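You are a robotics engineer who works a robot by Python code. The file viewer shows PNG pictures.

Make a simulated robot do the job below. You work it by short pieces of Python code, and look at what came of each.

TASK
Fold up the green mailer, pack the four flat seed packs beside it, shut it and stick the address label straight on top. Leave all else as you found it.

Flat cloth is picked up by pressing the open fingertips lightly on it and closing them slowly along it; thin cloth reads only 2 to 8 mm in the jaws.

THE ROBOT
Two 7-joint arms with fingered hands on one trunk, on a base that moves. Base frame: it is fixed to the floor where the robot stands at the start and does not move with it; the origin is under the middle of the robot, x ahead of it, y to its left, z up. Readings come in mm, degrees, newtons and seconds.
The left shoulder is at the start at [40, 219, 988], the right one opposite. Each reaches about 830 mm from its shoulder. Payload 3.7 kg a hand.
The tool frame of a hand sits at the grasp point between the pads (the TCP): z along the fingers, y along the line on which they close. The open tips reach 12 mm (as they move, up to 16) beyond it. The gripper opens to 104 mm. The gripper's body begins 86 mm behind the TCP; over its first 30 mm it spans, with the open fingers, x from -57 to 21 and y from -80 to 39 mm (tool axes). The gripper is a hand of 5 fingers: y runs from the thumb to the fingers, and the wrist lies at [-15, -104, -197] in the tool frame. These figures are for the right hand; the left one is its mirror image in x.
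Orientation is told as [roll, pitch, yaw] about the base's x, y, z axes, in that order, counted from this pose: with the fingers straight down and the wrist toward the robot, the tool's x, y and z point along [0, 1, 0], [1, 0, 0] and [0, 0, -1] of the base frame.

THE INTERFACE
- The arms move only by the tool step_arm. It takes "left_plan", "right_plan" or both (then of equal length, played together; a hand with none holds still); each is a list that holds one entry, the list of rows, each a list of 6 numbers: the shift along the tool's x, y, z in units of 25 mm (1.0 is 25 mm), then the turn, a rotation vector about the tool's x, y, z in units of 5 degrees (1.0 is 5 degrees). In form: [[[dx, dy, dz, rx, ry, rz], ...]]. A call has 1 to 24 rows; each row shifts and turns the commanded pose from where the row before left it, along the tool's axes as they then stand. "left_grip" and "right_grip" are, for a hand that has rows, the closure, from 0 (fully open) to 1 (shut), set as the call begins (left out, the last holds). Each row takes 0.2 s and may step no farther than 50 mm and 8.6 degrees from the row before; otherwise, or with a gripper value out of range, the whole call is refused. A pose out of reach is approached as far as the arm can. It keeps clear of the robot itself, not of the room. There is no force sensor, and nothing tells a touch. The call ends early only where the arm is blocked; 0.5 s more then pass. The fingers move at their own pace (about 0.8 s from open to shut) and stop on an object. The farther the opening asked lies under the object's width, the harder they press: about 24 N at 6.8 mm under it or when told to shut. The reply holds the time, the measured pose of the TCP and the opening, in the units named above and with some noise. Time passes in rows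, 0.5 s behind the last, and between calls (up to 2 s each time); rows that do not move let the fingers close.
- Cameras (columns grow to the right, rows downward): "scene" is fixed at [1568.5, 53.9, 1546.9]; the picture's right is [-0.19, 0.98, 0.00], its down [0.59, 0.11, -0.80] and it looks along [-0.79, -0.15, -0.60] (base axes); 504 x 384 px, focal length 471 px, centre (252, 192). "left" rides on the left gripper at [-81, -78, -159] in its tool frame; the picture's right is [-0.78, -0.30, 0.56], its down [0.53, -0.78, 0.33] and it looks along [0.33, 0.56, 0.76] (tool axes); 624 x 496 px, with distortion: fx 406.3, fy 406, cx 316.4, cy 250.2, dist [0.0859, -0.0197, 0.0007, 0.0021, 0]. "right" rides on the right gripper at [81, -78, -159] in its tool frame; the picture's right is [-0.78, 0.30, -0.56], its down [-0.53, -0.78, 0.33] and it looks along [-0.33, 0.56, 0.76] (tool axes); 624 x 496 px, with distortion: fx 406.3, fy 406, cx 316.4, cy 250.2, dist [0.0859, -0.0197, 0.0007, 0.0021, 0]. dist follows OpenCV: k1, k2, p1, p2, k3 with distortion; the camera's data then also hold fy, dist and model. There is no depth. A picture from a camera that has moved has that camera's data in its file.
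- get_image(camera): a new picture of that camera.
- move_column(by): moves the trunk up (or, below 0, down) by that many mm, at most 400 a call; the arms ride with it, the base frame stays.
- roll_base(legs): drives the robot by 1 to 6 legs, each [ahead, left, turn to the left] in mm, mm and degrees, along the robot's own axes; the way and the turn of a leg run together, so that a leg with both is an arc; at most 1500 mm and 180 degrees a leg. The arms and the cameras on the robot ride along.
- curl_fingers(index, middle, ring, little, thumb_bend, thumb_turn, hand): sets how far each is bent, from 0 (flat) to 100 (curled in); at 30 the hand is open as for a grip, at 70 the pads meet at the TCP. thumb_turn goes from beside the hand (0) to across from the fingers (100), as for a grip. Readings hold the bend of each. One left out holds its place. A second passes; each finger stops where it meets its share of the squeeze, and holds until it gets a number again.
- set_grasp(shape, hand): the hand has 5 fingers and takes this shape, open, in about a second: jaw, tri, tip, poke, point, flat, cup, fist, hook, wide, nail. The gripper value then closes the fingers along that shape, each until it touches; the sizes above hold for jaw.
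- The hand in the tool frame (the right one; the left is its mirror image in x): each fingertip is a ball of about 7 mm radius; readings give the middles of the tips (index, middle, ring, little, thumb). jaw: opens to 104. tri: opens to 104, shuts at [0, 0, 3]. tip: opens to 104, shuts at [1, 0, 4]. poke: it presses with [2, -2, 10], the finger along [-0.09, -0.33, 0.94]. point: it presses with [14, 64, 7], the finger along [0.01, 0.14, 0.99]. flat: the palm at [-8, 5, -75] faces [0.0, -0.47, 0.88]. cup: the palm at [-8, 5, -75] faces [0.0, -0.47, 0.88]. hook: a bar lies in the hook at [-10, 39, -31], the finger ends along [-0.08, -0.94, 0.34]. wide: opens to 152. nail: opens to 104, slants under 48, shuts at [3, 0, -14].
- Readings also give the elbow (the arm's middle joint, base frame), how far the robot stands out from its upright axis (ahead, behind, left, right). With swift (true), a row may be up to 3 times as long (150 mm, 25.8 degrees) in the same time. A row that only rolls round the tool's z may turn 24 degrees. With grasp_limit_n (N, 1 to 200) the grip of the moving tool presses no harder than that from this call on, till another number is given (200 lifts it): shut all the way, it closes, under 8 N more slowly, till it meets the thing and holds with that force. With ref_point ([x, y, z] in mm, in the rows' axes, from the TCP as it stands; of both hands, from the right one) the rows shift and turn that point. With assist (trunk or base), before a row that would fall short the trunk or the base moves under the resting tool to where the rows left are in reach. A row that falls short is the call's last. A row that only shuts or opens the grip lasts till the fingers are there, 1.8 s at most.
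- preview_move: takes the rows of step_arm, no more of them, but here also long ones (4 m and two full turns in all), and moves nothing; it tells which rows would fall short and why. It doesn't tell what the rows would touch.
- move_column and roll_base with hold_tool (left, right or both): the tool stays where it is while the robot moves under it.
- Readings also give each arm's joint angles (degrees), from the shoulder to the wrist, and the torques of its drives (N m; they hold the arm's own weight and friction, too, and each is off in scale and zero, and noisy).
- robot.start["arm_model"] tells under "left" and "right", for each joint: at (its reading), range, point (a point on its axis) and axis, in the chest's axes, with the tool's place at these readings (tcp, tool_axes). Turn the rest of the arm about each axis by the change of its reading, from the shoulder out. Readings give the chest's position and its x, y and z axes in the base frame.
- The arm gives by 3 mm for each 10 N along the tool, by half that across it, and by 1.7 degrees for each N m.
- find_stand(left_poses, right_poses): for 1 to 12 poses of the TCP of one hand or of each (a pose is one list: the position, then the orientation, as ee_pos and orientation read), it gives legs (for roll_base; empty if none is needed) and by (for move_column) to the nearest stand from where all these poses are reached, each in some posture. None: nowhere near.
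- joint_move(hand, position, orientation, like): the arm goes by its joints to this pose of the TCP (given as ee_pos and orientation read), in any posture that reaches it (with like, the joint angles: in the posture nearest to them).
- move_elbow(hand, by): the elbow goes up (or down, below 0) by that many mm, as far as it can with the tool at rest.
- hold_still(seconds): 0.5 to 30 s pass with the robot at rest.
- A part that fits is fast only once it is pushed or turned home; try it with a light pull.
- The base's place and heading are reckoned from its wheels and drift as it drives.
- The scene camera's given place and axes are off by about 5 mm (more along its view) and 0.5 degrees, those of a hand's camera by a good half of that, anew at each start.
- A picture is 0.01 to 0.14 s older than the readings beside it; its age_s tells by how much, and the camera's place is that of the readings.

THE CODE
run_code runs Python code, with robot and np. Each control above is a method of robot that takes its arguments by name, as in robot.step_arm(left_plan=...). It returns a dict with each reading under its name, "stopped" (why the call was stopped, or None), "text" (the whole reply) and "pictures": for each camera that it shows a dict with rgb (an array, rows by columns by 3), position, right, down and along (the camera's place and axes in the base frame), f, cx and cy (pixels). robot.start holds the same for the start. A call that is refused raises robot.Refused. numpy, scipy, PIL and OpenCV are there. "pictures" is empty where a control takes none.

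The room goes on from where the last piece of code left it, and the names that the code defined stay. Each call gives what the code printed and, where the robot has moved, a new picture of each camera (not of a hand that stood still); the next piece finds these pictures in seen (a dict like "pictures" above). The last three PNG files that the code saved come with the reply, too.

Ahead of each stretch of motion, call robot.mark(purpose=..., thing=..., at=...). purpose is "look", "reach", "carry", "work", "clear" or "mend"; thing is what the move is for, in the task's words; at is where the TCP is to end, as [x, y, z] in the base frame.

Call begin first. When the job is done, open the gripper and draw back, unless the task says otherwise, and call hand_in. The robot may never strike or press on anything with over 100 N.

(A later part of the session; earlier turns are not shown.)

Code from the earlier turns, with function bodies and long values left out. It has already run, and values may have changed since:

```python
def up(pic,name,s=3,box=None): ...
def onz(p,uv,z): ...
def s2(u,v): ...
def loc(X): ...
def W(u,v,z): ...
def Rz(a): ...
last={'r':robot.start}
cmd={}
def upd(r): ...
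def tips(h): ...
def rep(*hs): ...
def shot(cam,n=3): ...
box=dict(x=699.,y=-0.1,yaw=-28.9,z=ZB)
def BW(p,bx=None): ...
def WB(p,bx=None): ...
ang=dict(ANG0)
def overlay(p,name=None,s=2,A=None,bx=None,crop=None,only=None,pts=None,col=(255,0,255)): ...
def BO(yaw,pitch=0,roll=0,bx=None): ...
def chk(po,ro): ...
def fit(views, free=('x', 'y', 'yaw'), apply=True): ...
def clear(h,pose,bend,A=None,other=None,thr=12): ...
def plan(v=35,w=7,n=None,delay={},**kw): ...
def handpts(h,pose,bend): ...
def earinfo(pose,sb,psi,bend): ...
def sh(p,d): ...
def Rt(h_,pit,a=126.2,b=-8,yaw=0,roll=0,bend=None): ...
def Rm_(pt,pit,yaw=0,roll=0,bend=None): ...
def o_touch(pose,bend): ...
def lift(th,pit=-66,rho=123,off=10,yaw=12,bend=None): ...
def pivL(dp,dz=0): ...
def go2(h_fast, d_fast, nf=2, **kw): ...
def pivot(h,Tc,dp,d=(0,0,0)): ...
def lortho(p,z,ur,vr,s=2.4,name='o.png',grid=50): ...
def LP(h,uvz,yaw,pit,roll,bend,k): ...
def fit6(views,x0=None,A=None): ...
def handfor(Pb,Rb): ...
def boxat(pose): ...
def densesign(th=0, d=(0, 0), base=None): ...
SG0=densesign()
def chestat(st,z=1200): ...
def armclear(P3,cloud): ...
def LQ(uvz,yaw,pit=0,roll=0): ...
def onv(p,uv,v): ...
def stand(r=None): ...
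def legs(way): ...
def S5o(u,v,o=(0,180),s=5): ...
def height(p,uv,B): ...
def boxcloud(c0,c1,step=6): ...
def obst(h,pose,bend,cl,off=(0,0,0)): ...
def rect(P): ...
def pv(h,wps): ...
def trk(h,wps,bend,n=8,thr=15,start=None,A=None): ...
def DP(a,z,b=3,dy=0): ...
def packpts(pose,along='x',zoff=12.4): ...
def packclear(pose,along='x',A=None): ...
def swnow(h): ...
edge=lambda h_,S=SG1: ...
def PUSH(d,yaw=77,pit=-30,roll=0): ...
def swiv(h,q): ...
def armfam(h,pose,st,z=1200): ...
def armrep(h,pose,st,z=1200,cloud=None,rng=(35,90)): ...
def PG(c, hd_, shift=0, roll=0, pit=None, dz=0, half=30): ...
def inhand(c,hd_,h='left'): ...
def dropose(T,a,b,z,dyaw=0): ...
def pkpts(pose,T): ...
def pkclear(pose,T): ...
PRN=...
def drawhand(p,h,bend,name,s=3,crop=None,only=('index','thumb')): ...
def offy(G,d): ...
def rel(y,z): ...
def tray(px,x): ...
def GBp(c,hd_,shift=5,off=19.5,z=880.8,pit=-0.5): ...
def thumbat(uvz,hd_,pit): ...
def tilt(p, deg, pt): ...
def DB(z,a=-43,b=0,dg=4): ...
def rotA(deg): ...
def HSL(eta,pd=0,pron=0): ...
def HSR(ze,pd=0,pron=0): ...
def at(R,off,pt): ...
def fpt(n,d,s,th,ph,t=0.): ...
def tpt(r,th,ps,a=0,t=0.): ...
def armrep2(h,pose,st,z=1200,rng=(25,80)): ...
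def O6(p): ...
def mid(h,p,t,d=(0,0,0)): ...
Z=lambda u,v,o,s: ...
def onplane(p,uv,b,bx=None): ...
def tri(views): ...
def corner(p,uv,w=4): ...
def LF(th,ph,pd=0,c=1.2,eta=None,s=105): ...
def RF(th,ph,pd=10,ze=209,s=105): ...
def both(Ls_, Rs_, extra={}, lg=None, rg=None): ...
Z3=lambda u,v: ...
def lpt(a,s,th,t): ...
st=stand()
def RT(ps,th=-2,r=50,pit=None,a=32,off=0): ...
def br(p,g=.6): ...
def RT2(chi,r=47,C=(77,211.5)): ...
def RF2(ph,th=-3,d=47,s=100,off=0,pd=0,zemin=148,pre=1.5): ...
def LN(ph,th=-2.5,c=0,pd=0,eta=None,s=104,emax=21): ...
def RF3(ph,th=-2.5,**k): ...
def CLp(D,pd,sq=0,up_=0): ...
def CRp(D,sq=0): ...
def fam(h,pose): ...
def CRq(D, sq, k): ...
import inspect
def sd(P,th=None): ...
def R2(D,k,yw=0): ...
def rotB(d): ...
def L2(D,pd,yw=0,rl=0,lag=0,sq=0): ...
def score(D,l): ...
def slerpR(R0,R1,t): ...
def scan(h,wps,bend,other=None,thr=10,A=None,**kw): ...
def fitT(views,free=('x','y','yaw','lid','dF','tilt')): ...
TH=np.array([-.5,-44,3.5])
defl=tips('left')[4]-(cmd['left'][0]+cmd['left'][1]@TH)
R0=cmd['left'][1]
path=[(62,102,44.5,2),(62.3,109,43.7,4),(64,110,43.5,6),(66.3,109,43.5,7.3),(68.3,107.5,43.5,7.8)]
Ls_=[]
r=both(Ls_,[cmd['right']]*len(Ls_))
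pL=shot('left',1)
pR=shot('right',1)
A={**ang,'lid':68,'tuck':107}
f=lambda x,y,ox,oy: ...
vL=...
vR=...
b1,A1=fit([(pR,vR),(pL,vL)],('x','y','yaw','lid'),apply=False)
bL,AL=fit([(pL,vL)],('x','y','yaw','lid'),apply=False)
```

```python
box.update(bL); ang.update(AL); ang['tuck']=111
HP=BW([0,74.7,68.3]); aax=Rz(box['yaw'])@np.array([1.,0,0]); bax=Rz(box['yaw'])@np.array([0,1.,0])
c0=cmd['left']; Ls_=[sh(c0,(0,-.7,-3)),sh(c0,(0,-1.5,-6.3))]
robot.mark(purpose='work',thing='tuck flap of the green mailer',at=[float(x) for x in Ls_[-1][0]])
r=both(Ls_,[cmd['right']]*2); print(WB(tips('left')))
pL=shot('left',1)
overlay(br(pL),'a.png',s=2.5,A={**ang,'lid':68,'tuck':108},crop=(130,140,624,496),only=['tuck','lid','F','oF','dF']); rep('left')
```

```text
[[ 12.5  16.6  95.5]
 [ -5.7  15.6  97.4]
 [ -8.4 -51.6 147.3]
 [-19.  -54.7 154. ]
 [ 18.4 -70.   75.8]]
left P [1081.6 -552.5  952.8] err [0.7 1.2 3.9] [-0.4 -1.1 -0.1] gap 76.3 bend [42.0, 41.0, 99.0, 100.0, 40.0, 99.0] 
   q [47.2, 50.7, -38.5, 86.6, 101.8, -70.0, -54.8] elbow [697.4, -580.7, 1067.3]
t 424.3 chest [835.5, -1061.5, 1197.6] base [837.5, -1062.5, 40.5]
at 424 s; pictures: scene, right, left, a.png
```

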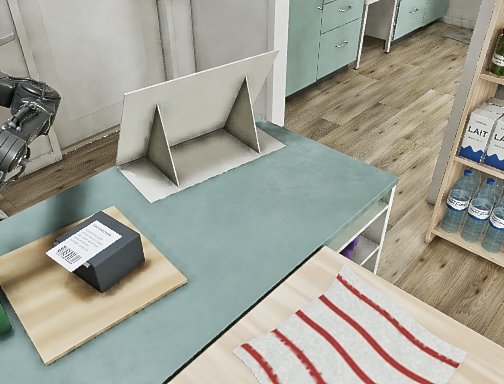

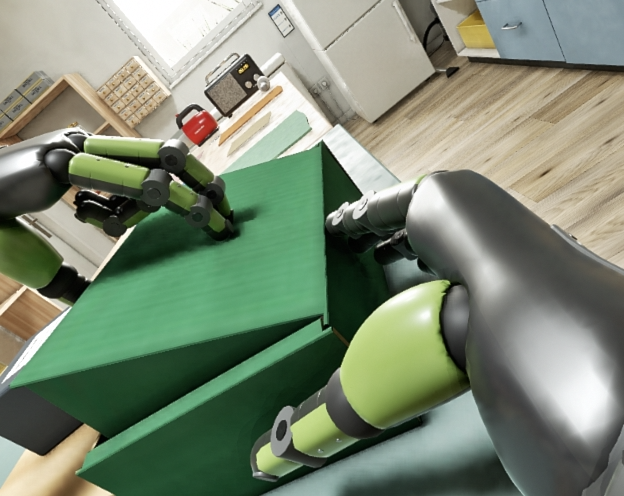

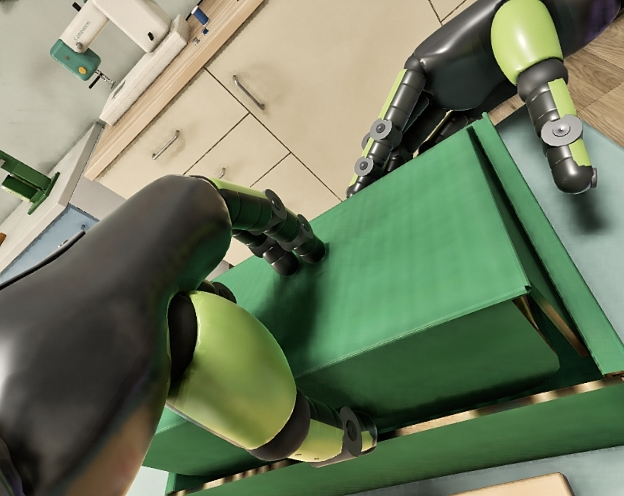

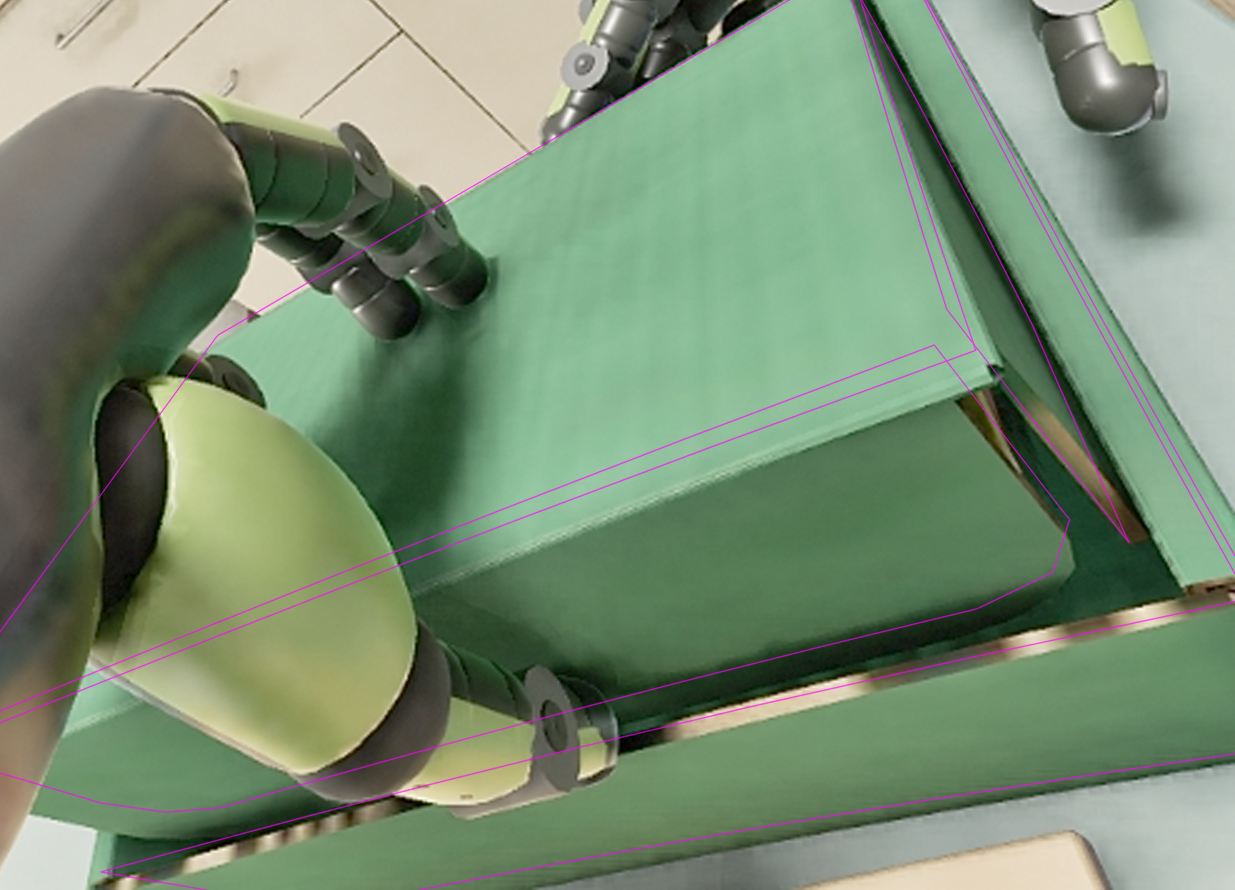

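```python
robot.mark(purpose='work',thing='lid of the green mailer',at=[float(x) for x in cmd['left'][0]])
r=upd(robot.curl_fingers(thumb_bend=12,hand='left')); print(r.get('stopped'),r['left_bend'],WB(tips('left')))
pL=shot('left',1); pR=shot('right',1)
overlay(br(pL),'a.png',s=2.5,A={**ang,'lid':73,'tuck':100},crop=(130,140,624,496),only=['tuck','lid','F','oF','dF']); overlay(br(pR),'b.png',s=2.5,A={**ang,'lid':73,'tuck':100},crop=(0,130,450,496),only=['tuck','lid','F','oF','dF']); rep('left')
c0=cmd['left']
def arcL(D): return (HP+rotA(D)@(c0[0]-HP),rotA(D)@c0[1])
for D in (0,6,12,19): print(D,clear('left',arcL(D),last['r']['left_bend'][:5],{**ang,'lid':72+D,'tuck':100-D/2},(cmd['right'],[30]*5),thr=10),obst('left',arcL(D),last['r']['left_bend'],PRN),obst('left',arcL(D),last['r']['left_bend'],SG0))
```

```text
None [42.0, 40.0, 99.0, 100.0, 4.0, 99.0] [[ 14.3  17.9  93.4]
 [ -3.4  17.2  95.2]
 [ -6.8 -49.8 145.7]
 [-17.4 -52.8 152.5]
 [ 19.6 -96.8  75.5]]
left P [1081.3 -554.7  951.1] err [ 0.4 -1.   2.2] [-0.2 -0.5 -0.2] gap 101.3 bend [42.0, 40.0, 99.0, 100.0, 4.0, 99.0] 
   q [47.2, 50.7, -38.8, 86.7, 101.4, -70.1, -54.4] elbow [697.4, -580.7, 1067.3]
t 425.6 chest [836.1, -1061.2, 1197.6] base [837.6, -1062.5, 40.5]
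0 ['index3~lid -6', 'little2~tuck 8'] ('thumb2', 95) ('wrist', 193)
6 ['index3~lid -6', 'little2~tuck 7'] ('thumb2', 95) ('wrist', 178)
12 ['index3~lid -6', 'little2~tuck 7'] ('cuff', 79) ('wrist', 168)
19 ['little3~F 8', 'index3~lid -6', 'little2~tuck 7'] ('wrist', 47) ('wrist', 163)
at 426 s; pictures: scene, left, a.png, b.png
```

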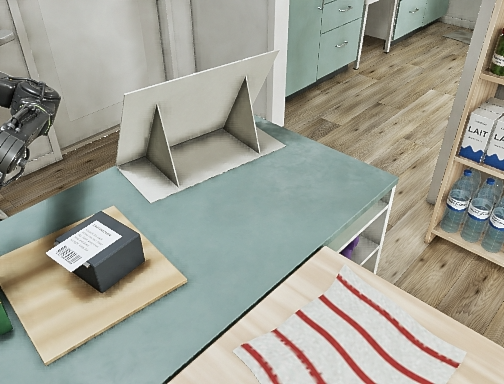

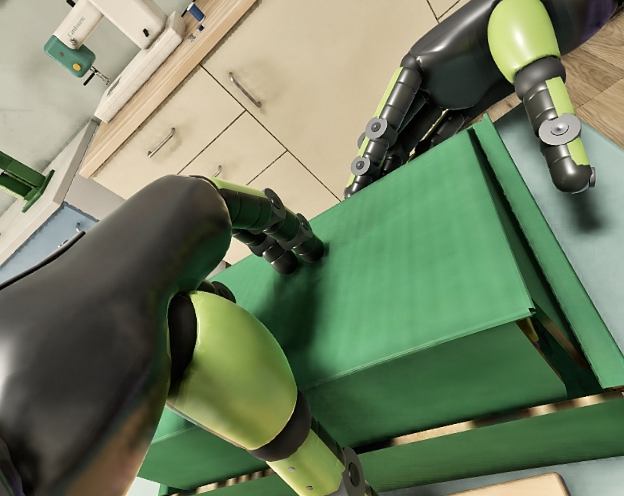

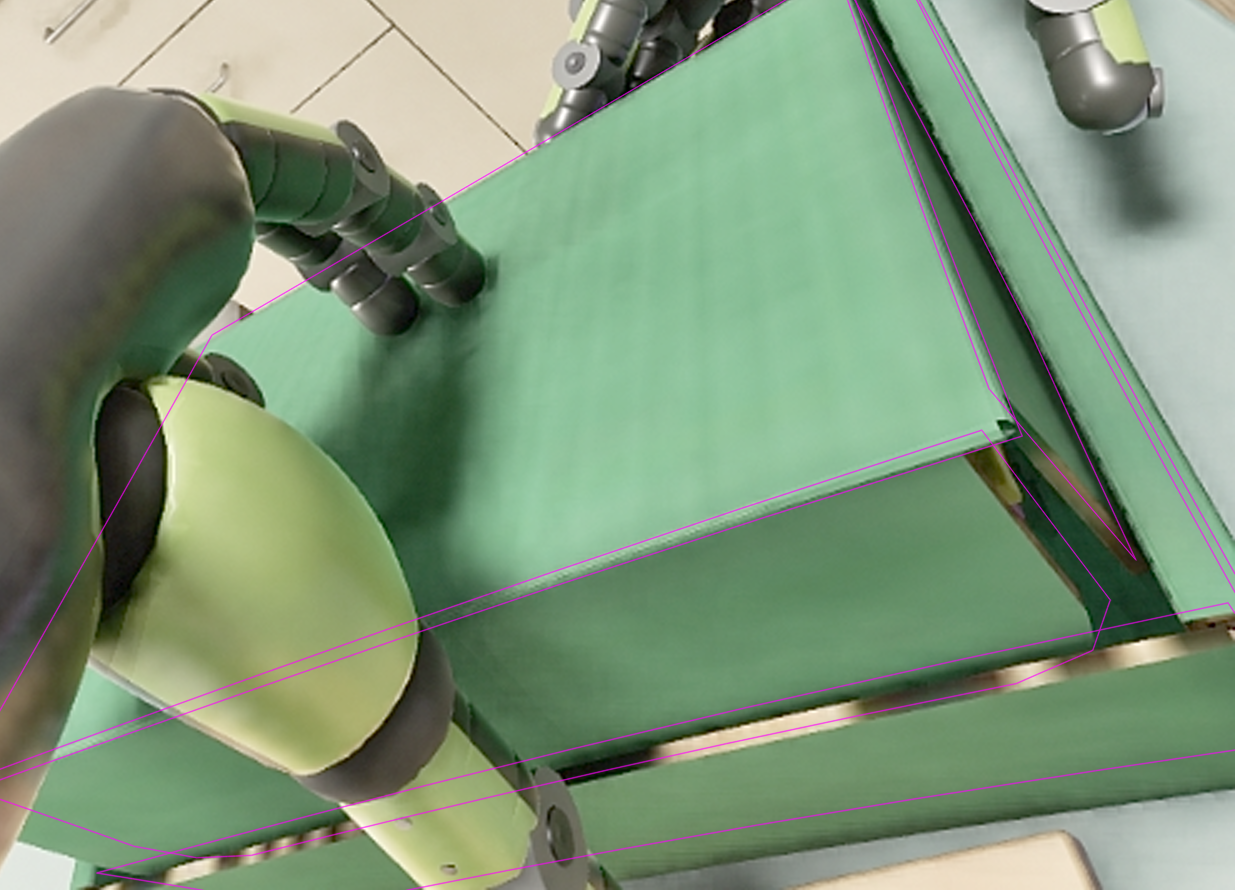

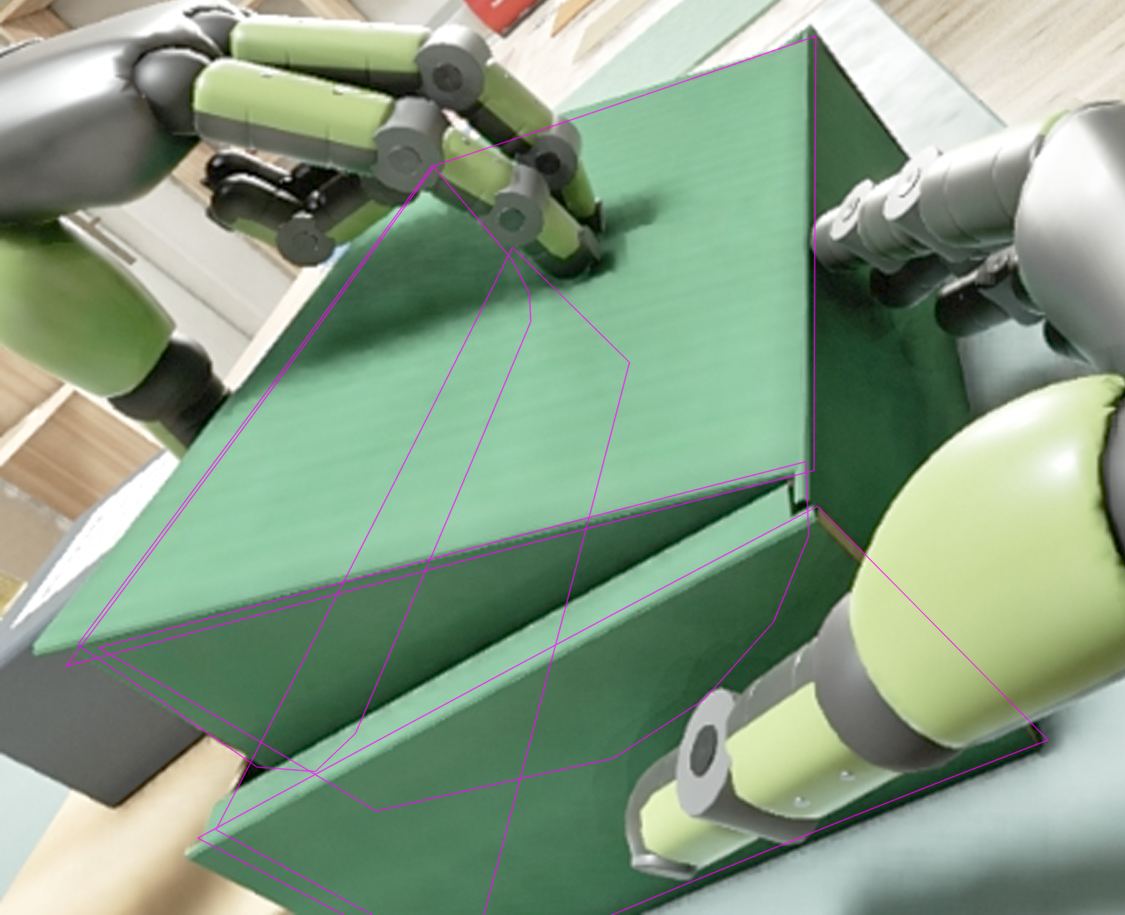

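```python
Ls_=[arcL(D) for D in (3,7.5,12,16,19,20.5)]
robot.mark(purpose='work',thing='lid of the green mailer',at=[float(x) for x in Ls_[-1][0]])
r=both(Ls_,[cmd['right']]*len(Ls_)); print(r.get('stopped'),[l for l in r['text'].split('\n') if not l.startswith(('left_','right_','chest','trunk','stands','robot x'))]); print(WB(tips('left'))); rep()
pL=shot('left',1); pR=shot('right',1)
A={**ang,'lid':90,'tuck':90}
overlay(br(pL),'a.png',s=2.5,A=A,crop=(130,100,624,496),only=['lid','F','oF']); overlay(br(pR),'b.png',s=2.5,A=A,crop=(0,130,450,496),only=['lid','F','oF'])
```

```text
None ['time_s: 427.3', "left joints allow a turn about the tool's z of: [110.0, -40.0]", "right joints allow a turn about the tool's z of: [20.0, -360.0]"]
[[ 13.5  13.1  73.7]
 [ -4.8  11.4  75.1]
 [ -7.4 -70.4  98. ]
 [-18.  -75.5 103.3]
 [ 18.7 -89.5  15.6]]
left P [1080.5 -553.1  915.5] err [-0.7  0.8  3.3] [-0.1 -0.8 -0.2] gap 103.2 bend [41.0, 39.0, 99.0, 100.0, 5.0, 99.0] 
   q [34.6, 47.0, -29.6, 75.1, 121.0, -67.8, -76.5] elbow [686.0, -605.0, 1025.8]
right P [1100.8 -660.2  914.4] err [ 2.7 -1.1  0.6] [-0.1 -0.2 -0.2] gap 101.4 bend [34.0, 30.0, 30.0, 30.0, 30.0, 97.0] 
   q [48.8, 18.9, -95.8, 100.6, 137.9, 54.1, -5.2] elbow [1234.5, -1119.0, 995.1]
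t 427.3 chest [835.9, -1061.4, 1197.7] base [837.6, -1062.5, 40.5]
at 427 s; pictures: scene, left, a.png, b.png
```

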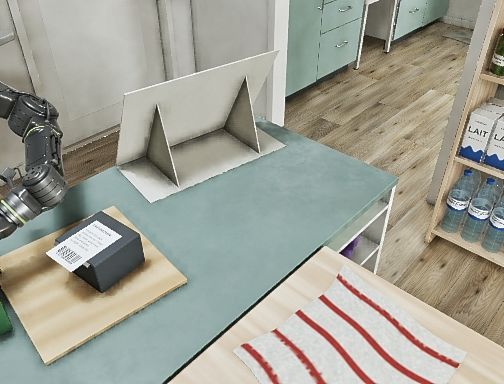

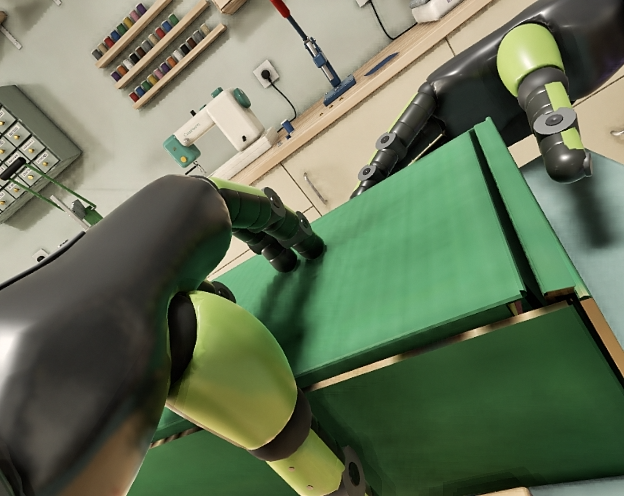

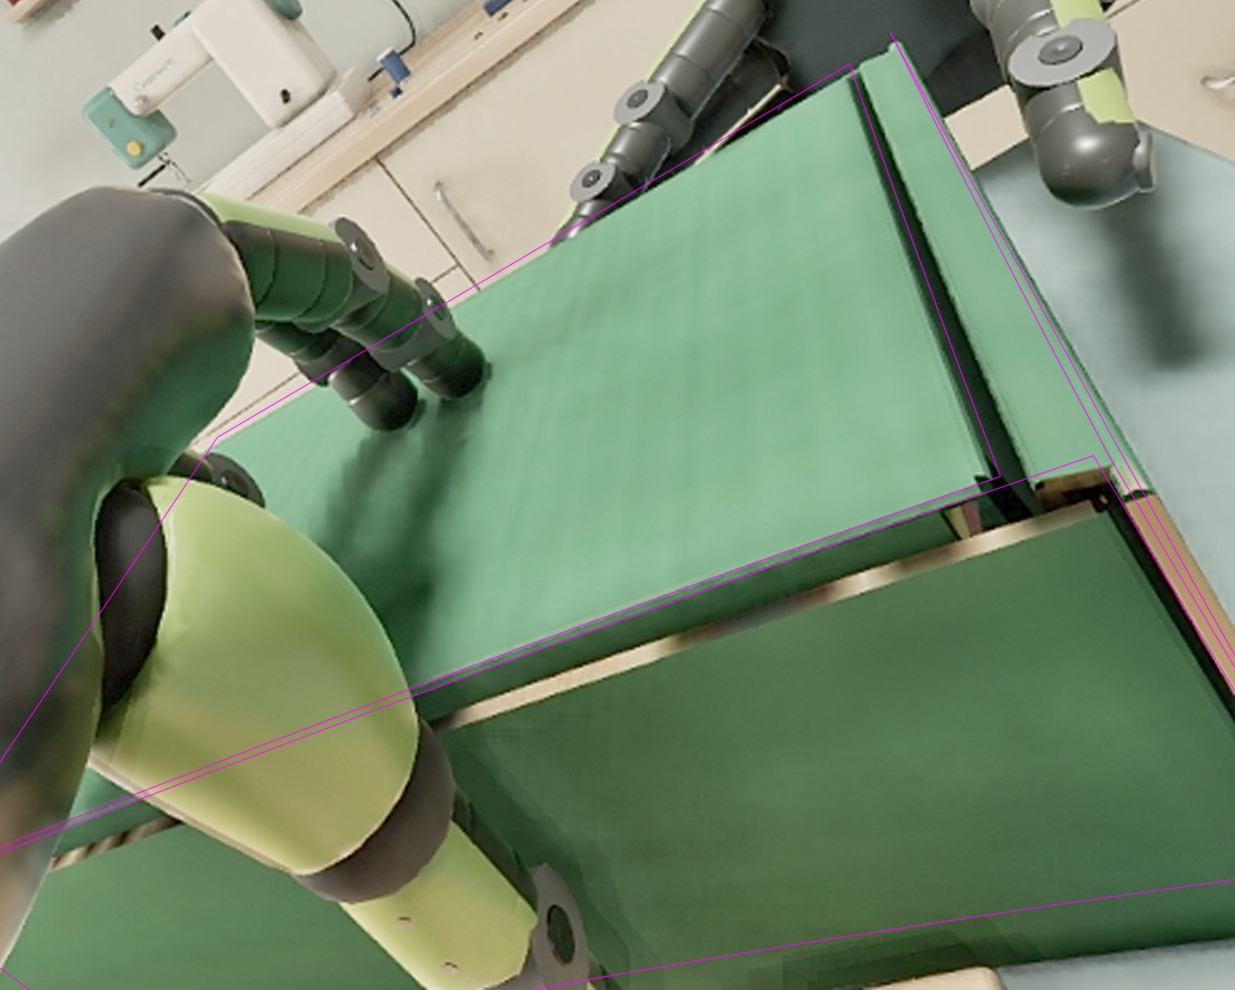

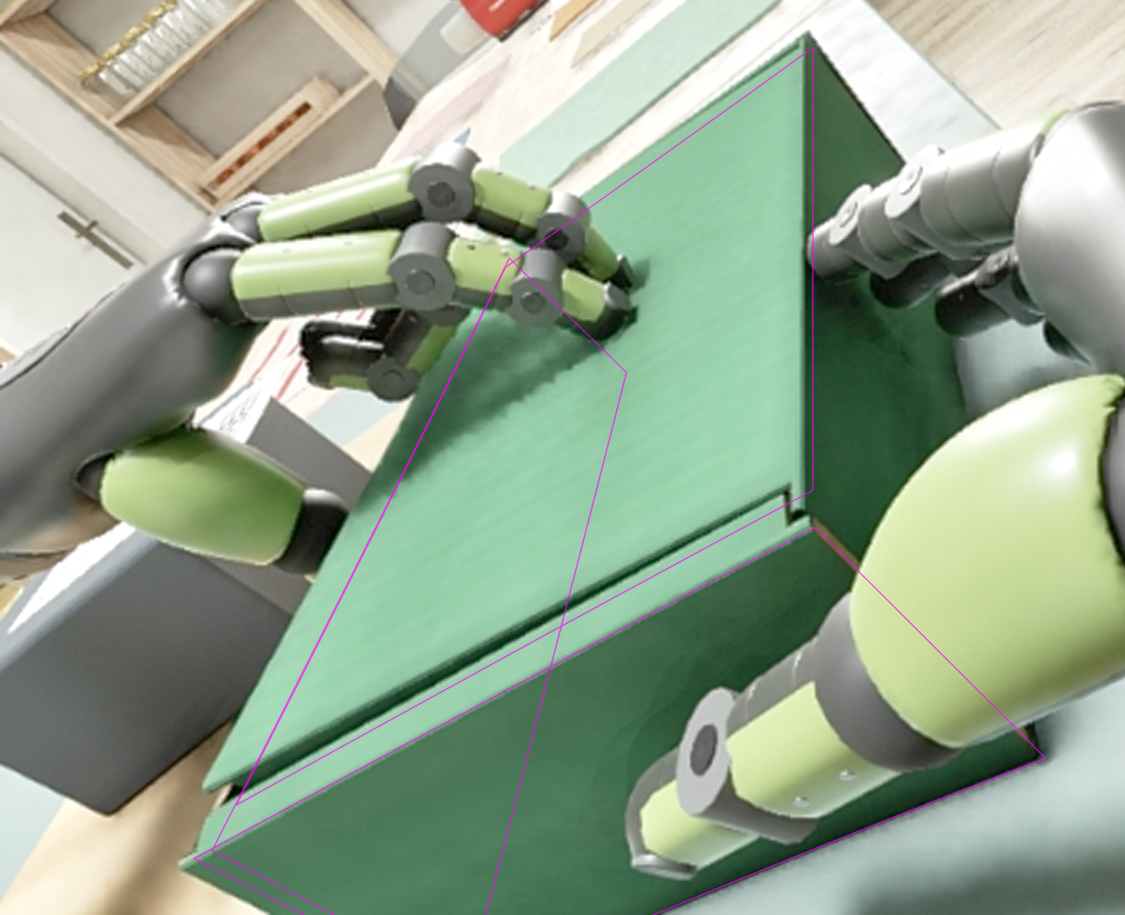

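```python
c0=cmd['left']; tp=tips('left')[4]
def tipL(D): return (tp+rotA(-D)@(c0[0]-tp),rotA(-D)@c0[1])
Ls_=[tipL(2),tipL(4.2)]
robot.mark(purpose='work',thing='lid of the green mailer',at=[float(x) for x in Ls_[-1][0]])
r=both(Ls_,[cmd['right']]*len(Ls_)); print(r.get('stopped')); print(WB(tips('left'))); rep()
pL=shot('left',1); pR=shot('right',1)
up(br(pL),'a.png',2.5,(130,100,624,496)); up(br(pR),'b.png',2.5,(0,130,450,496))
```

```text
None
[[ 12.6  15.3  71.7]
 [ -4.6  12.9  75.4]
 [ -8.1 -65.6 102. ]
 [-18.6 -70.5 107.6]
 [ 17.6 -89.4  20.6]]
left P [1082.9 -553.6  916.9] err [0.  1.8 9.4] [-0.4 -1.7  0.1] gap 101.8 bend [41.0, 41.0, 99.0, 100.0, 5.0, 99.0] 
   q [35.9, 47.6, -31.3, 76.9, 117.8, -66.6, -73.9] elbow [687.3, -605.7, 1027.7]
right P [1098.7 -661.9  914.9] err [ 0.6 -2.8  1.1] [-0.1 -0.2 -0.2] gap 101.3 bend [35.0, 30.0, 30.0, 30.0, 30.0, 97.0] 
   q [48.7, 18.9, -95.8, 100.5, 137.9, 54.1, -5.1] elbow [1234.5, -1119.0, 995.1]
t 428.2 chest [835.6, -1060.4, 1198.4] base [837.5, -1062.5, 40.6]
at 428 s; pictures: scene, left, a.png, b.png
```

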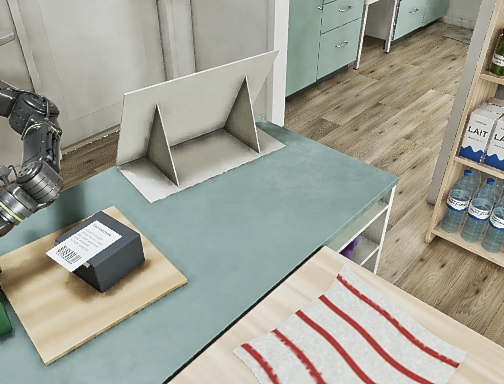

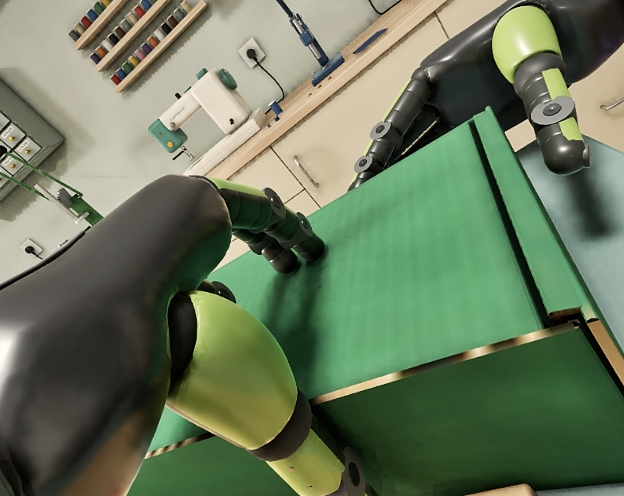

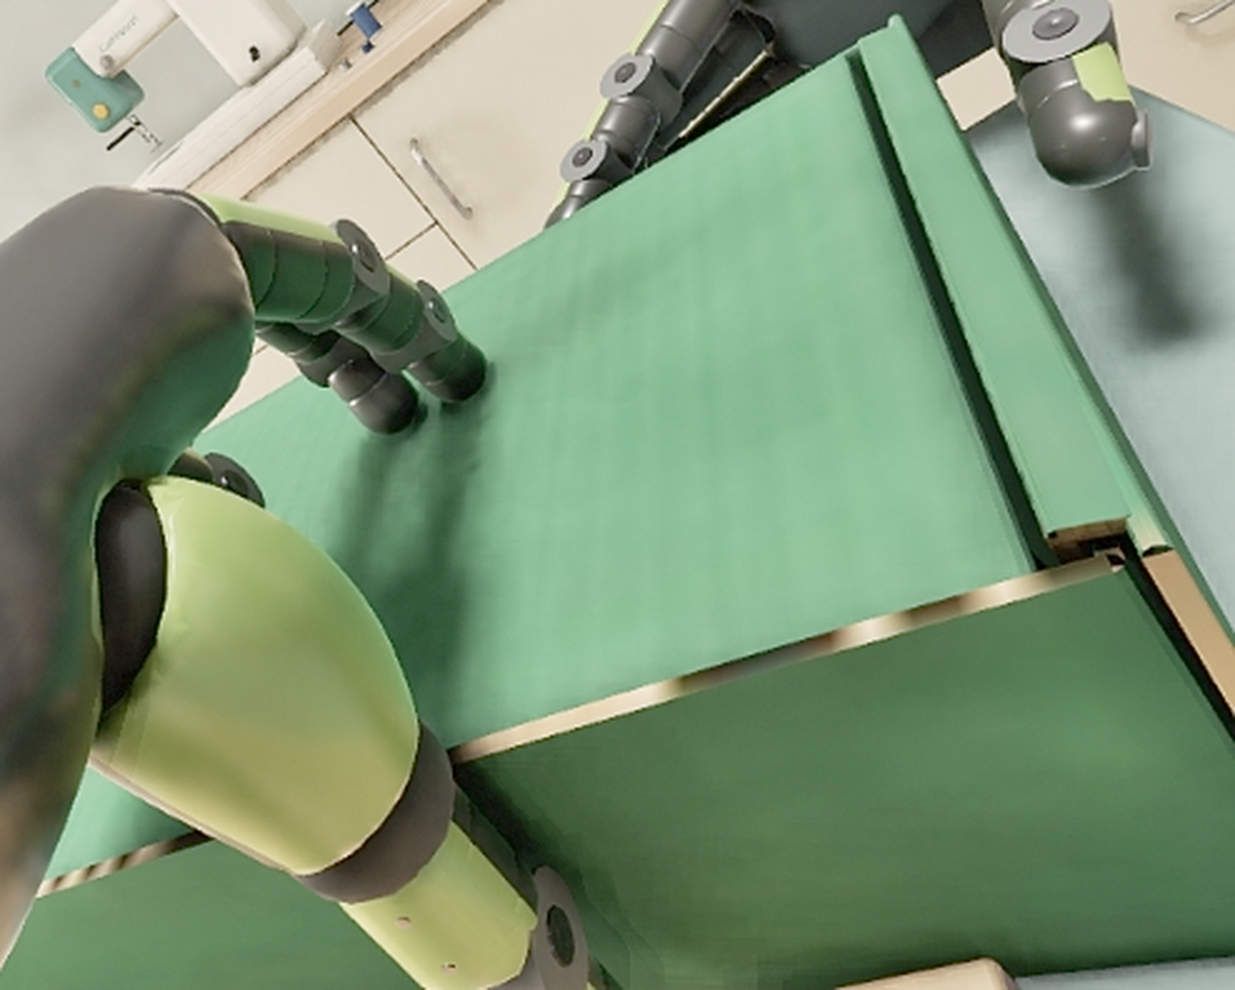

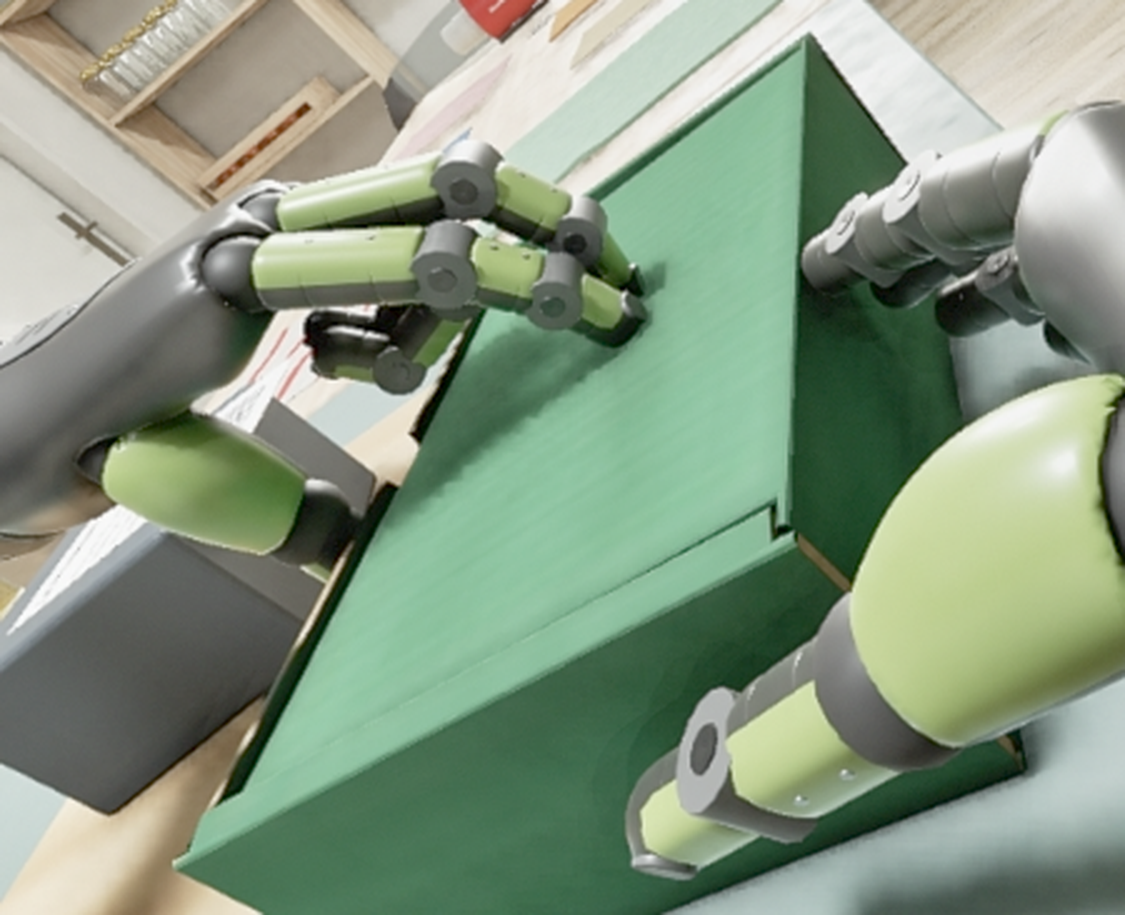

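```python
pS=shot('scene',6)
up(pS,'a.png',8,(30,195,160,305))
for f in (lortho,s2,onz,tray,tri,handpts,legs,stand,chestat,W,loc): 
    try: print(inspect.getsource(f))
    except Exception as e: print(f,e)
print(PRN.min(0),PRN.max(0))
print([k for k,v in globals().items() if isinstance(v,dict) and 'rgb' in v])
```

```text
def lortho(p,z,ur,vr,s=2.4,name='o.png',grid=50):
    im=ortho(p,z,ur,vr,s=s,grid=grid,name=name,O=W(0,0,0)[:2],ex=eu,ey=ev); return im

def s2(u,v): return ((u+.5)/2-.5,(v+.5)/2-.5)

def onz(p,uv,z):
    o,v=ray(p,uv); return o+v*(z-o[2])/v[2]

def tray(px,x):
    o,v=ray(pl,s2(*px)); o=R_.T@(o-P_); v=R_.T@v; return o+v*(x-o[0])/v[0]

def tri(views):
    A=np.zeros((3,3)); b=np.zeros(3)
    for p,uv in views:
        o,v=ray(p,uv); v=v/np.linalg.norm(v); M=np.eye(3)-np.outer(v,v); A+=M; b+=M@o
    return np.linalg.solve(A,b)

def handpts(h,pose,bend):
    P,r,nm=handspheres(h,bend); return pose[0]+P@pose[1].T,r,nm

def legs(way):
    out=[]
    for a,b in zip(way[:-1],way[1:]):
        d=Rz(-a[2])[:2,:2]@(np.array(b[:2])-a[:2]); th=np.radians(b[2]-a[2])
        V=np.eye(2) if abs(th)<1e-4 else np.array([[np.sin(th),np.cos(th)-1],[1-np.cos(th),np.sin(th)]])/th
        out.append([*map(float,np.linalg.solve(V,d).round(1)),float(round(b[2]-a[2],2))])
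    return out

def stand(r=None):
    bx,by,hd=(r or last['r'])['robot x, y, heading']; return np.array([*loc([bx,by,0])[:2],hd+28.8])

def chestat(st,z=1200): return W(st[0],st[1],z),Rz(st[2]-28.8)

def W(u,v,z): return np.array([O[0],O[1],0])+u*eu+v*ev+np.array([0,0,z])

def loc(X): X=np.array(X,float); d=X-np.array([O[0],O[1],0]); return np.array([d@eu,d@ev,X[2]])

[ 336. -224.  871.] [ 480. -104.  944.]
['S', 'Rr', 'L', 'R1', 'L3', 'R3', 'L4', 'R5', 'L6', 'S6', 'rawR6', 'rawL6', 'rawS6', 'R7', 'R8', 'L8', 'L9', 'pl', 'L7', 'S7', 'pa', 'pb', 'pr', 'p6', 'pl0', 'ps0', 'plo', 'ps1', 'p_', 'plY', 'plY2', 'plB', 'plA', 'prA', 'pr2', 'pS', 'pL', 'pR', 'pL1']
at 428 s; pictures: a.png
```

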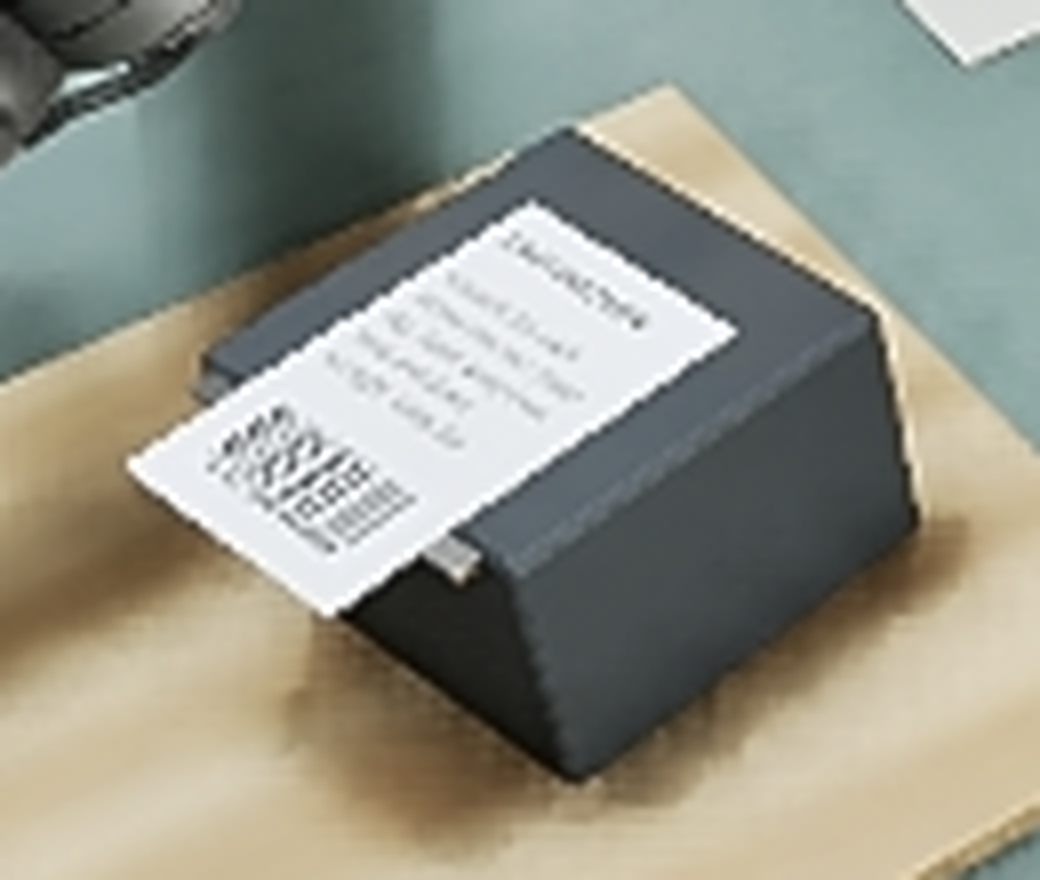

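```python
pR=shot('right',3); up(pR,'a.png',6,(0,260,170,470))
g=lambda x,y:(x/8+30-.5,y/8+195-.5)
LS=[g(531,200),g(738,331),g(330,616),g(127,463)]
for z in (940,944,948):
    Q=np.array([loc(onz(pS,u,z)) for u in LS])+[-13,16,0]; print(z,Q[:,:2].round(1).tolist(),[round(np.linalg.norm(Q[i]-Q[(i+1)%4]),1) for i in range(4)])
print([ (loc(onz(pS,g(*u),z))+[-13,16,0]).round(1) for u,z in [((562,126),941),((876,312),941),((520,578),941),((205,358),941),((462,582),937),((575,782),870.7),((921,522),870.7)]])
```

```text
940 [[364.4, -206.5], [362.8, -128.2], [477.3, -124.1], [478.7, -201.3]] [np.float64(78.3), np.float64(114.6), np.float64(77.2), np.float64(114.5)]
944 [[366.7, -202.0], [365.2, -124.2], [478.9, -120.1], [480.4, -196.7]] [np.float64(77.8), np.float64(113.8), np.float64(76.7), np.float64(113.7)]
948 [[369.1, -197.4], [367.6, -120.2], [480.6, -116.1], [482.0, -192.2]] [np.float64(77.3), np.float64(113.1), np.float64(76.2), np.float64(113.0)]
[array([ 342.4, -223.4,  941. ]), array([ 338.5, -106.9,  941. ]), array([ 444.8, -100.3,  941. ]), array([ 448.1, -217.4,  941. ]), array([ 451.8, -113.2,  937. ]), array([ 444.1, -103.8,  870.7]), array([ 338. , -106.1,  870.7])]
at 428 s; pictures: a.png
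```

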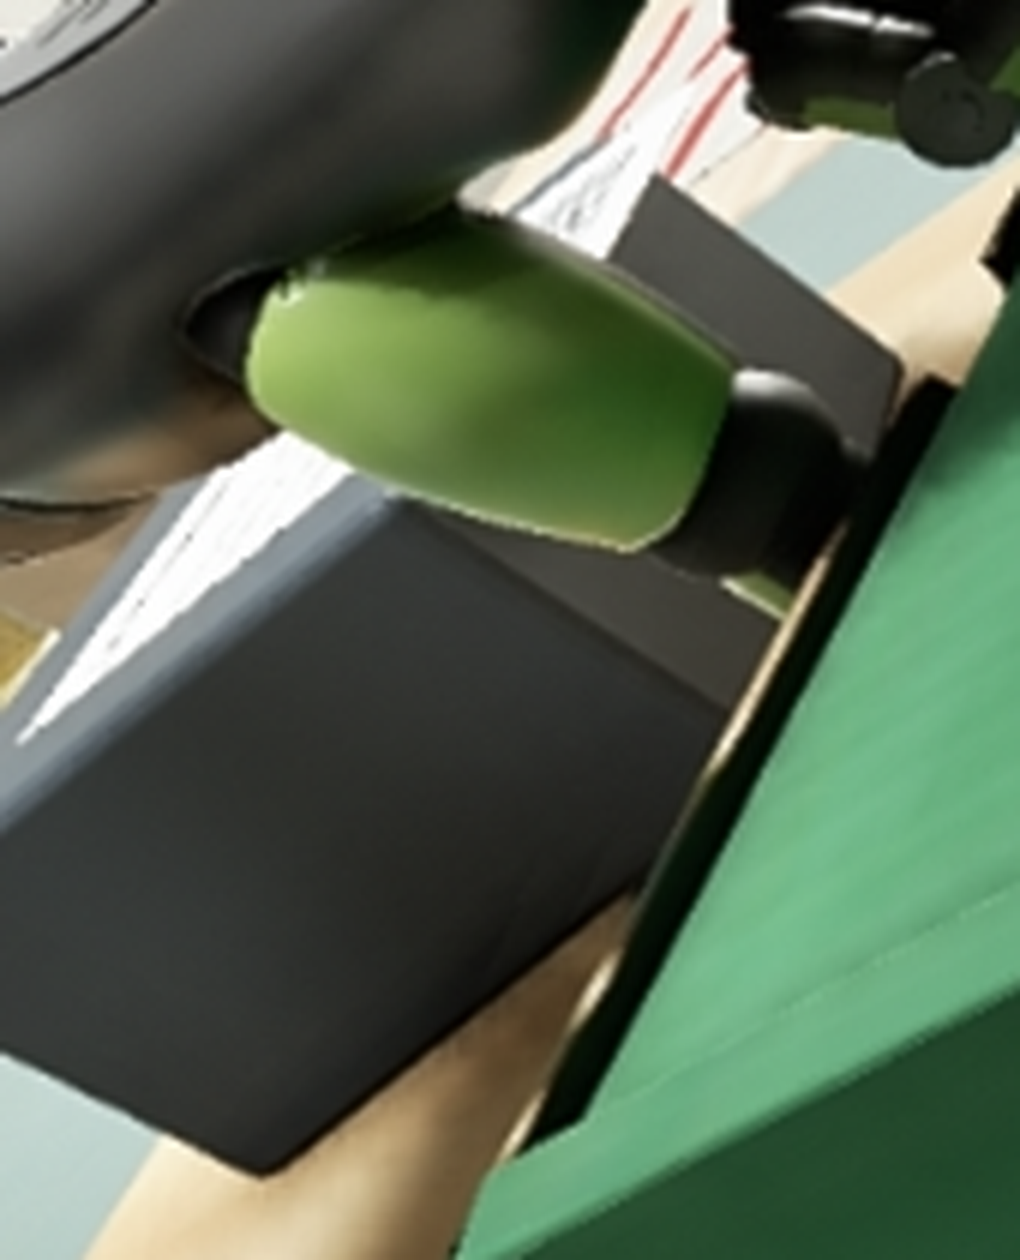

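```python
pL=shot('left',2)
f=lambda x,y,ox,oy:(x/2.5+ox-.3,y/2.5+oy-.3)
vL=[('o',184.3,74.5,f(897,17,130,100)),('o',184.3,-74.5,f(1168,548,130,100)),('lid',104.3,143,f(846,53,130,100))]
vR=[('o',184.3,74.5,f(795,537,0,130)),('o',184.3,-74.5,f(175,865,0,130)),('o',-184.3,74.5,f(808,35,0,130)),('o',115,74.5,f(1025,768,0,130))]
ang['lid']=91.5; ang['tuck']=90
b1,A1=fit([(pR,vR),(pL,vL)],('x','y','yaw'),apply=True)
HP=BW([0,74.7,68.3]); aax=Rz(box['yaw'])@np.array([1.,0,0]); bax=Rz(box['yaw'])@np.array([0,1.,0])
h=lambda x,y:(x/6-.5,y/6+260-.5)
print([loc(onz(pR,h(*u),z)).round(1) for u,z in [((265,1175),870.7),((903,362),870.7)]])
BP=[74,74,95,95,40]
for hd,pt in ((95,-53),(100,-53),(100,-50),(105,-50)):
    pk=LQ((469,-182,948),hd,pt); pl_=at(BO(hd+.5,pt),(0,0,0),(46,-18,88))
    print(hd,pt,clear('left',pk,BP,thr=25),obst('left',pk,BP,PRN),armrep2('left',pk,st),'| place',clear('left',pl_,[74,74,95,95,68],thr=15),obst('left',pl_,BP,PRN),armrep2('left',pl_,st),armrep('left',pl_,st,rng=(25,70)))
for yw in (230,245,260):
    for pt in (-30,-45):
        p=at(BO(yw,pt),(0,0,4),(-42,0,78)); print(yw,pt,[ (round(f[0]),round(f[1]),[int(x) for x in f[3]]) for f in armfam('right',p,st) if 40<f[0]<56])
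```

```text
res [ -2.4   4.4  -0.6   2.6  -1.2   1.9  -0.6   3.4  -6.3  -0.5 -13.6  -7.9  -6.1  -2.2]
{'x': 1106.3, 'y': -558.6, 'yaw': -132.3} local [ 627.3 -291.5] -103.5
[array([ 335.6, -217.3,  870.7]), array([437.4, -96.3, 870.7])]
95 -53 ['wrist~oF 24'] ('index3', 1) (41, 77, [26, 56, -50, 103, -37, -63, 100]) | place ['thumb1~F 9', 'thumb2~lid 2', 'thumb2~tuck 12'] ('wrist', 25) (35, 44, [23, 38, -9, 73, 128, -80, -85]) (35, 97)
100 -53 ['wrist~oF 12', 'wrist~rF 14', 'wrist~iF 16', 'wrist~F 14', 'wrist~eFF 16', 'wrist~lid 21', 'wrist~tuck 22', 'wrist~dF 24'] ('index3', 1) (41, 79, [33, 55, -57, 102, -35, -72, 100]) | place ['thumb1~F 9', 'thumb2~lid 2', 'thumb2~tuck 12'] ('wrist', 41) (39, 40, [18, 36, -3, 79, 123, -75, -82]) (39, 97)
100 -50 ['wrist~oF 21', 'wrist~rF 23', 'wrist~iF 25', 'wrist~F 23'] ('index3', 1) (40, 79, [34, 56, -57, 103, -30, -71, 98]) | place ['thumb1~F 12', 'thumb2~lid 3', 'thumb2~tuck 14'] ('wrist', 47) (40, 41, [19, 37, -4, 80, 121, -74, -80]) (40, 98)
105 -50 ['wrist~oF 13', 'wrist~rF 14', 'wrist~iF 16', 'wrist~F 15', 'wrist~eFF 17', 'wrist~lid 20', 'wrist~tuck 22', 'wrist~dF 22'] ('middle3', 1) (41, 66, [26, 48, -43, 102, -34, -73, 89]) | place ['thumb1~F 12', 'thumb2~lid 3', 'thumb2~tuck 15'] ('wrist', 63) (44, 38, [14, 35, 0, 85, 117, -71, -76]) (44, 101)
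230 -30 [(52, 21, [57, -1, -64, 65, 49, -30, 0]), (47, 20, [55, -2, -60, 65, 48, -32, -2]), (43, 19, [53, -3, -57, 65, 47, -34, -6])]
230 -45 [(55, 26, [53, 2, -69, 67, 46, -8, 4]), (53, 25, [52, 2, -67, 67, 48, -9, 0]), (51, 25, [51, 1, -65, 67, 51, -10, -5]), (48, 24, [50, 1, -63, 67, 54, -11, -9]), (45, 24, [49, 0, -61, 67, 56, -13, -14]), (42, 23, [47, 0, -58, 67, 57, -14, -18])]
245 -30 [(55, 20, [62, -3, -64, 52, 93, -34, -45]), (51, 19, [61, -4, -61, 52, 89, -35, -45]), (46, 18, [59, -5, -57, 52, 86, -37, -45]), (42, 17, [58, -6, -53, 52, 82, -39, -45]), (54, 19, [62, -3, -64, 52, -87, 34, 134]), (50, 19, [60, -4, -60, 52, -90, 36, 134]), (46, 18, [59, -5, -56, 52, -94, 38, 134]), (41, 17, [57, -6, -52, 52, -98, 40, 134])]
245 -45 [(56, 23, [57, 0, -66, 52, 129, -25, -80]), (53, 22, [56, 0, -63, 52, 124, -26, -78]), (49, 22, [55, -1, -60, 52, 119, -27, -76]), (46, 21, [54, -2, -57, 52, 115, -29, -75]), (42, 20, [52, -3, -54, 52, 111, -30, -73]), (54, 23, [57, 0, -65, 52, -53, 25, 100]), (51, 22, [55, -1, -62, 52, -57, 27, 102]), (47, 21, [54, -1, -59, 52, -62, 28, 104]), (44, 20, [53, -2, -56, 52, -66, 29, 105]), (40, 19, [52, -3, -52, 52, -71, 31, 106])]
260 -30 [(55, 8, [70, -14, -62, 20, 120, -54, -81]), (51, 8, [70, -14, -58, 20, 115, -55, -81]), (47, 8, [69, -15, -54, 20, 111, -55, -80]), (43, 7, [68, -15, -50, 20, 107, -56, -80]), (55, 8, [70, -14, -62, 20, -59, 54, 98]), (51, 8, [69, -14, -58, 20, -64, 55, 98]), (47, 8, [69, -15, -54, 20, -68, 55, 99]), (43, 7, [68, -15, -50, 20, -73, 56, 99])]
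260 -45 [(56, 7, [67, -16, -63, 11, 143, -59, -102]), (51, 7, [67, -16, -59, 11, 138, -59, -102]), (47, 7, [67, -16, -55, 11, 134, -59, -101]), (43, 6, [66, -16, -51, 11, 130, -60, -101]), (53, 7, [67, -15, -60, 11, -39, 59, 77]), (48, 7, [67, -16, -56, 11, -43, 59, 78]), (44, 7, [66, -16, -52, 11, -48, 60, 78]), (40, 6, [66, -16, -48, 11, -52, 60, 78])]
at 428 s; pictures: none, as the robot has not moved
```

```python
cL=cmd['left']; cR=cmd['right']
pre=LQ((474,-248,962),97,-51); Rw=at(BO(236,-38),(0,0,4),(-25,75,150))
l1=sh(cL,(0,-2,25)); l2=(BW([12,-50,135]),slerpR(cL[1],pre[1],.12))
l3=(W(520,-275,1010),slerpR(cL[1],pre[1],.55))
r1=sh(cR,(4,12,14)); r2=(sh(cR,(4,22,85))[0],slerpR(cR[1],Rw[1],.15))
def scan2(wl,wr,bl,brr,**kw):
    po,ro=plan(left=wl,right=wr,**kw)
    for i,(l,r_) in enumerate(zip(po['left'],po['right'])):
        print(i,loc(l[0]).round(0),clear('left',l,bl,None,(r_,brr),10),obst('left',l,bl,PRN),obst('left',l,bl,SG0)[1],'|',WB(r_[0]).round(0),clear('right',r_,brr,None,None,10))
    print(chk(po,ro))
scan2([l1,l2],[r1,r2],last['r']['left_bend'],[30]*5)
cmd['left']=l2; cmd['right']=r2
try: scan2([l3,pre],[Rw],[45,45,95,95,45],[55]*5)
finally: cmd['left']=cL; cmd['right']=cR
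print(chk(*plan(left=[l1,l2,l3,pre],right=[r1,r2,Rw])))
```

```text
0 [ 604. -300.  924.] ['middle3~lid 1'] ('wrist', 63) 165 | [83. 72. 61.] []
1 [ 598. -298.  955.] [] ('cuff', 92) 150 | [84. 79. 88.] []
2 [ 585. -294.  984.] [] ('thumb2', 94) 130 | [ 84.  83. 118.] []
3 [ 576. -291.  998.] [] ('thumb2', 92) 120 | [ 84.  84. 136.] []
(4, ['every row is in reach'])
0 [ 571. -291. 1001.] [] ('thumb2', 113) 116 | [ 80.  83. 136.] []
1 [ 562. -288. 1005.] [] ('thumb2', 110) 113 | [ 71.  83. 138.] []
2 [ 552. -286. 1007.] [] ('thumb2', 106) 116 | [ 63.  82. 139.] []
3 [ 543. -284. 1009.] [] ('thumb2', 102) 122 | [ 55.  82. 140.] []
4 [ 535. -281. 1010.] [] ('thumb2', 97) 132 | [ 47.  81. 142.] []
5 [ 527. -278. 1010.] [] ('thumb2', 93) 144 | [ 38.  81. 143.] []
6 [ 519. -274. 1010.] [] ('thumb2', 89) 157 | [ 30.  80. 144.] []
7 [ 511. -271. 1008.] [] ('thumb2', 83) 171 | [ 22.  80. 146.] []
8 [ 504. -267. 1004.] [] ('thumb2', 77) 185 | [ 14.  79. 147.] []
9 [ 497. -263.  997.] [] ('thumb2', 70) 199 | [  5.  79. 148.] []
10 [ 490. -259.  989.] [] ('thumb2', 62) 212 | [ -3.  78. 150.] []
11 [ 483. -255.  979.] [] ('thumb2', 55) 218 | [-11.  78. 151.] []
12 [ 477. -250.  968.] [] ('middle3', 47) 220 | [-19.  77. 152.] []
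13 [ 474. -248.  962.] [] ('middle3', 40) 220 | [-24.  77. 153.] []
(14, ['every row is in reach'])
(17, ['every row is in reach'])
at 428 s; pictures: scene
```

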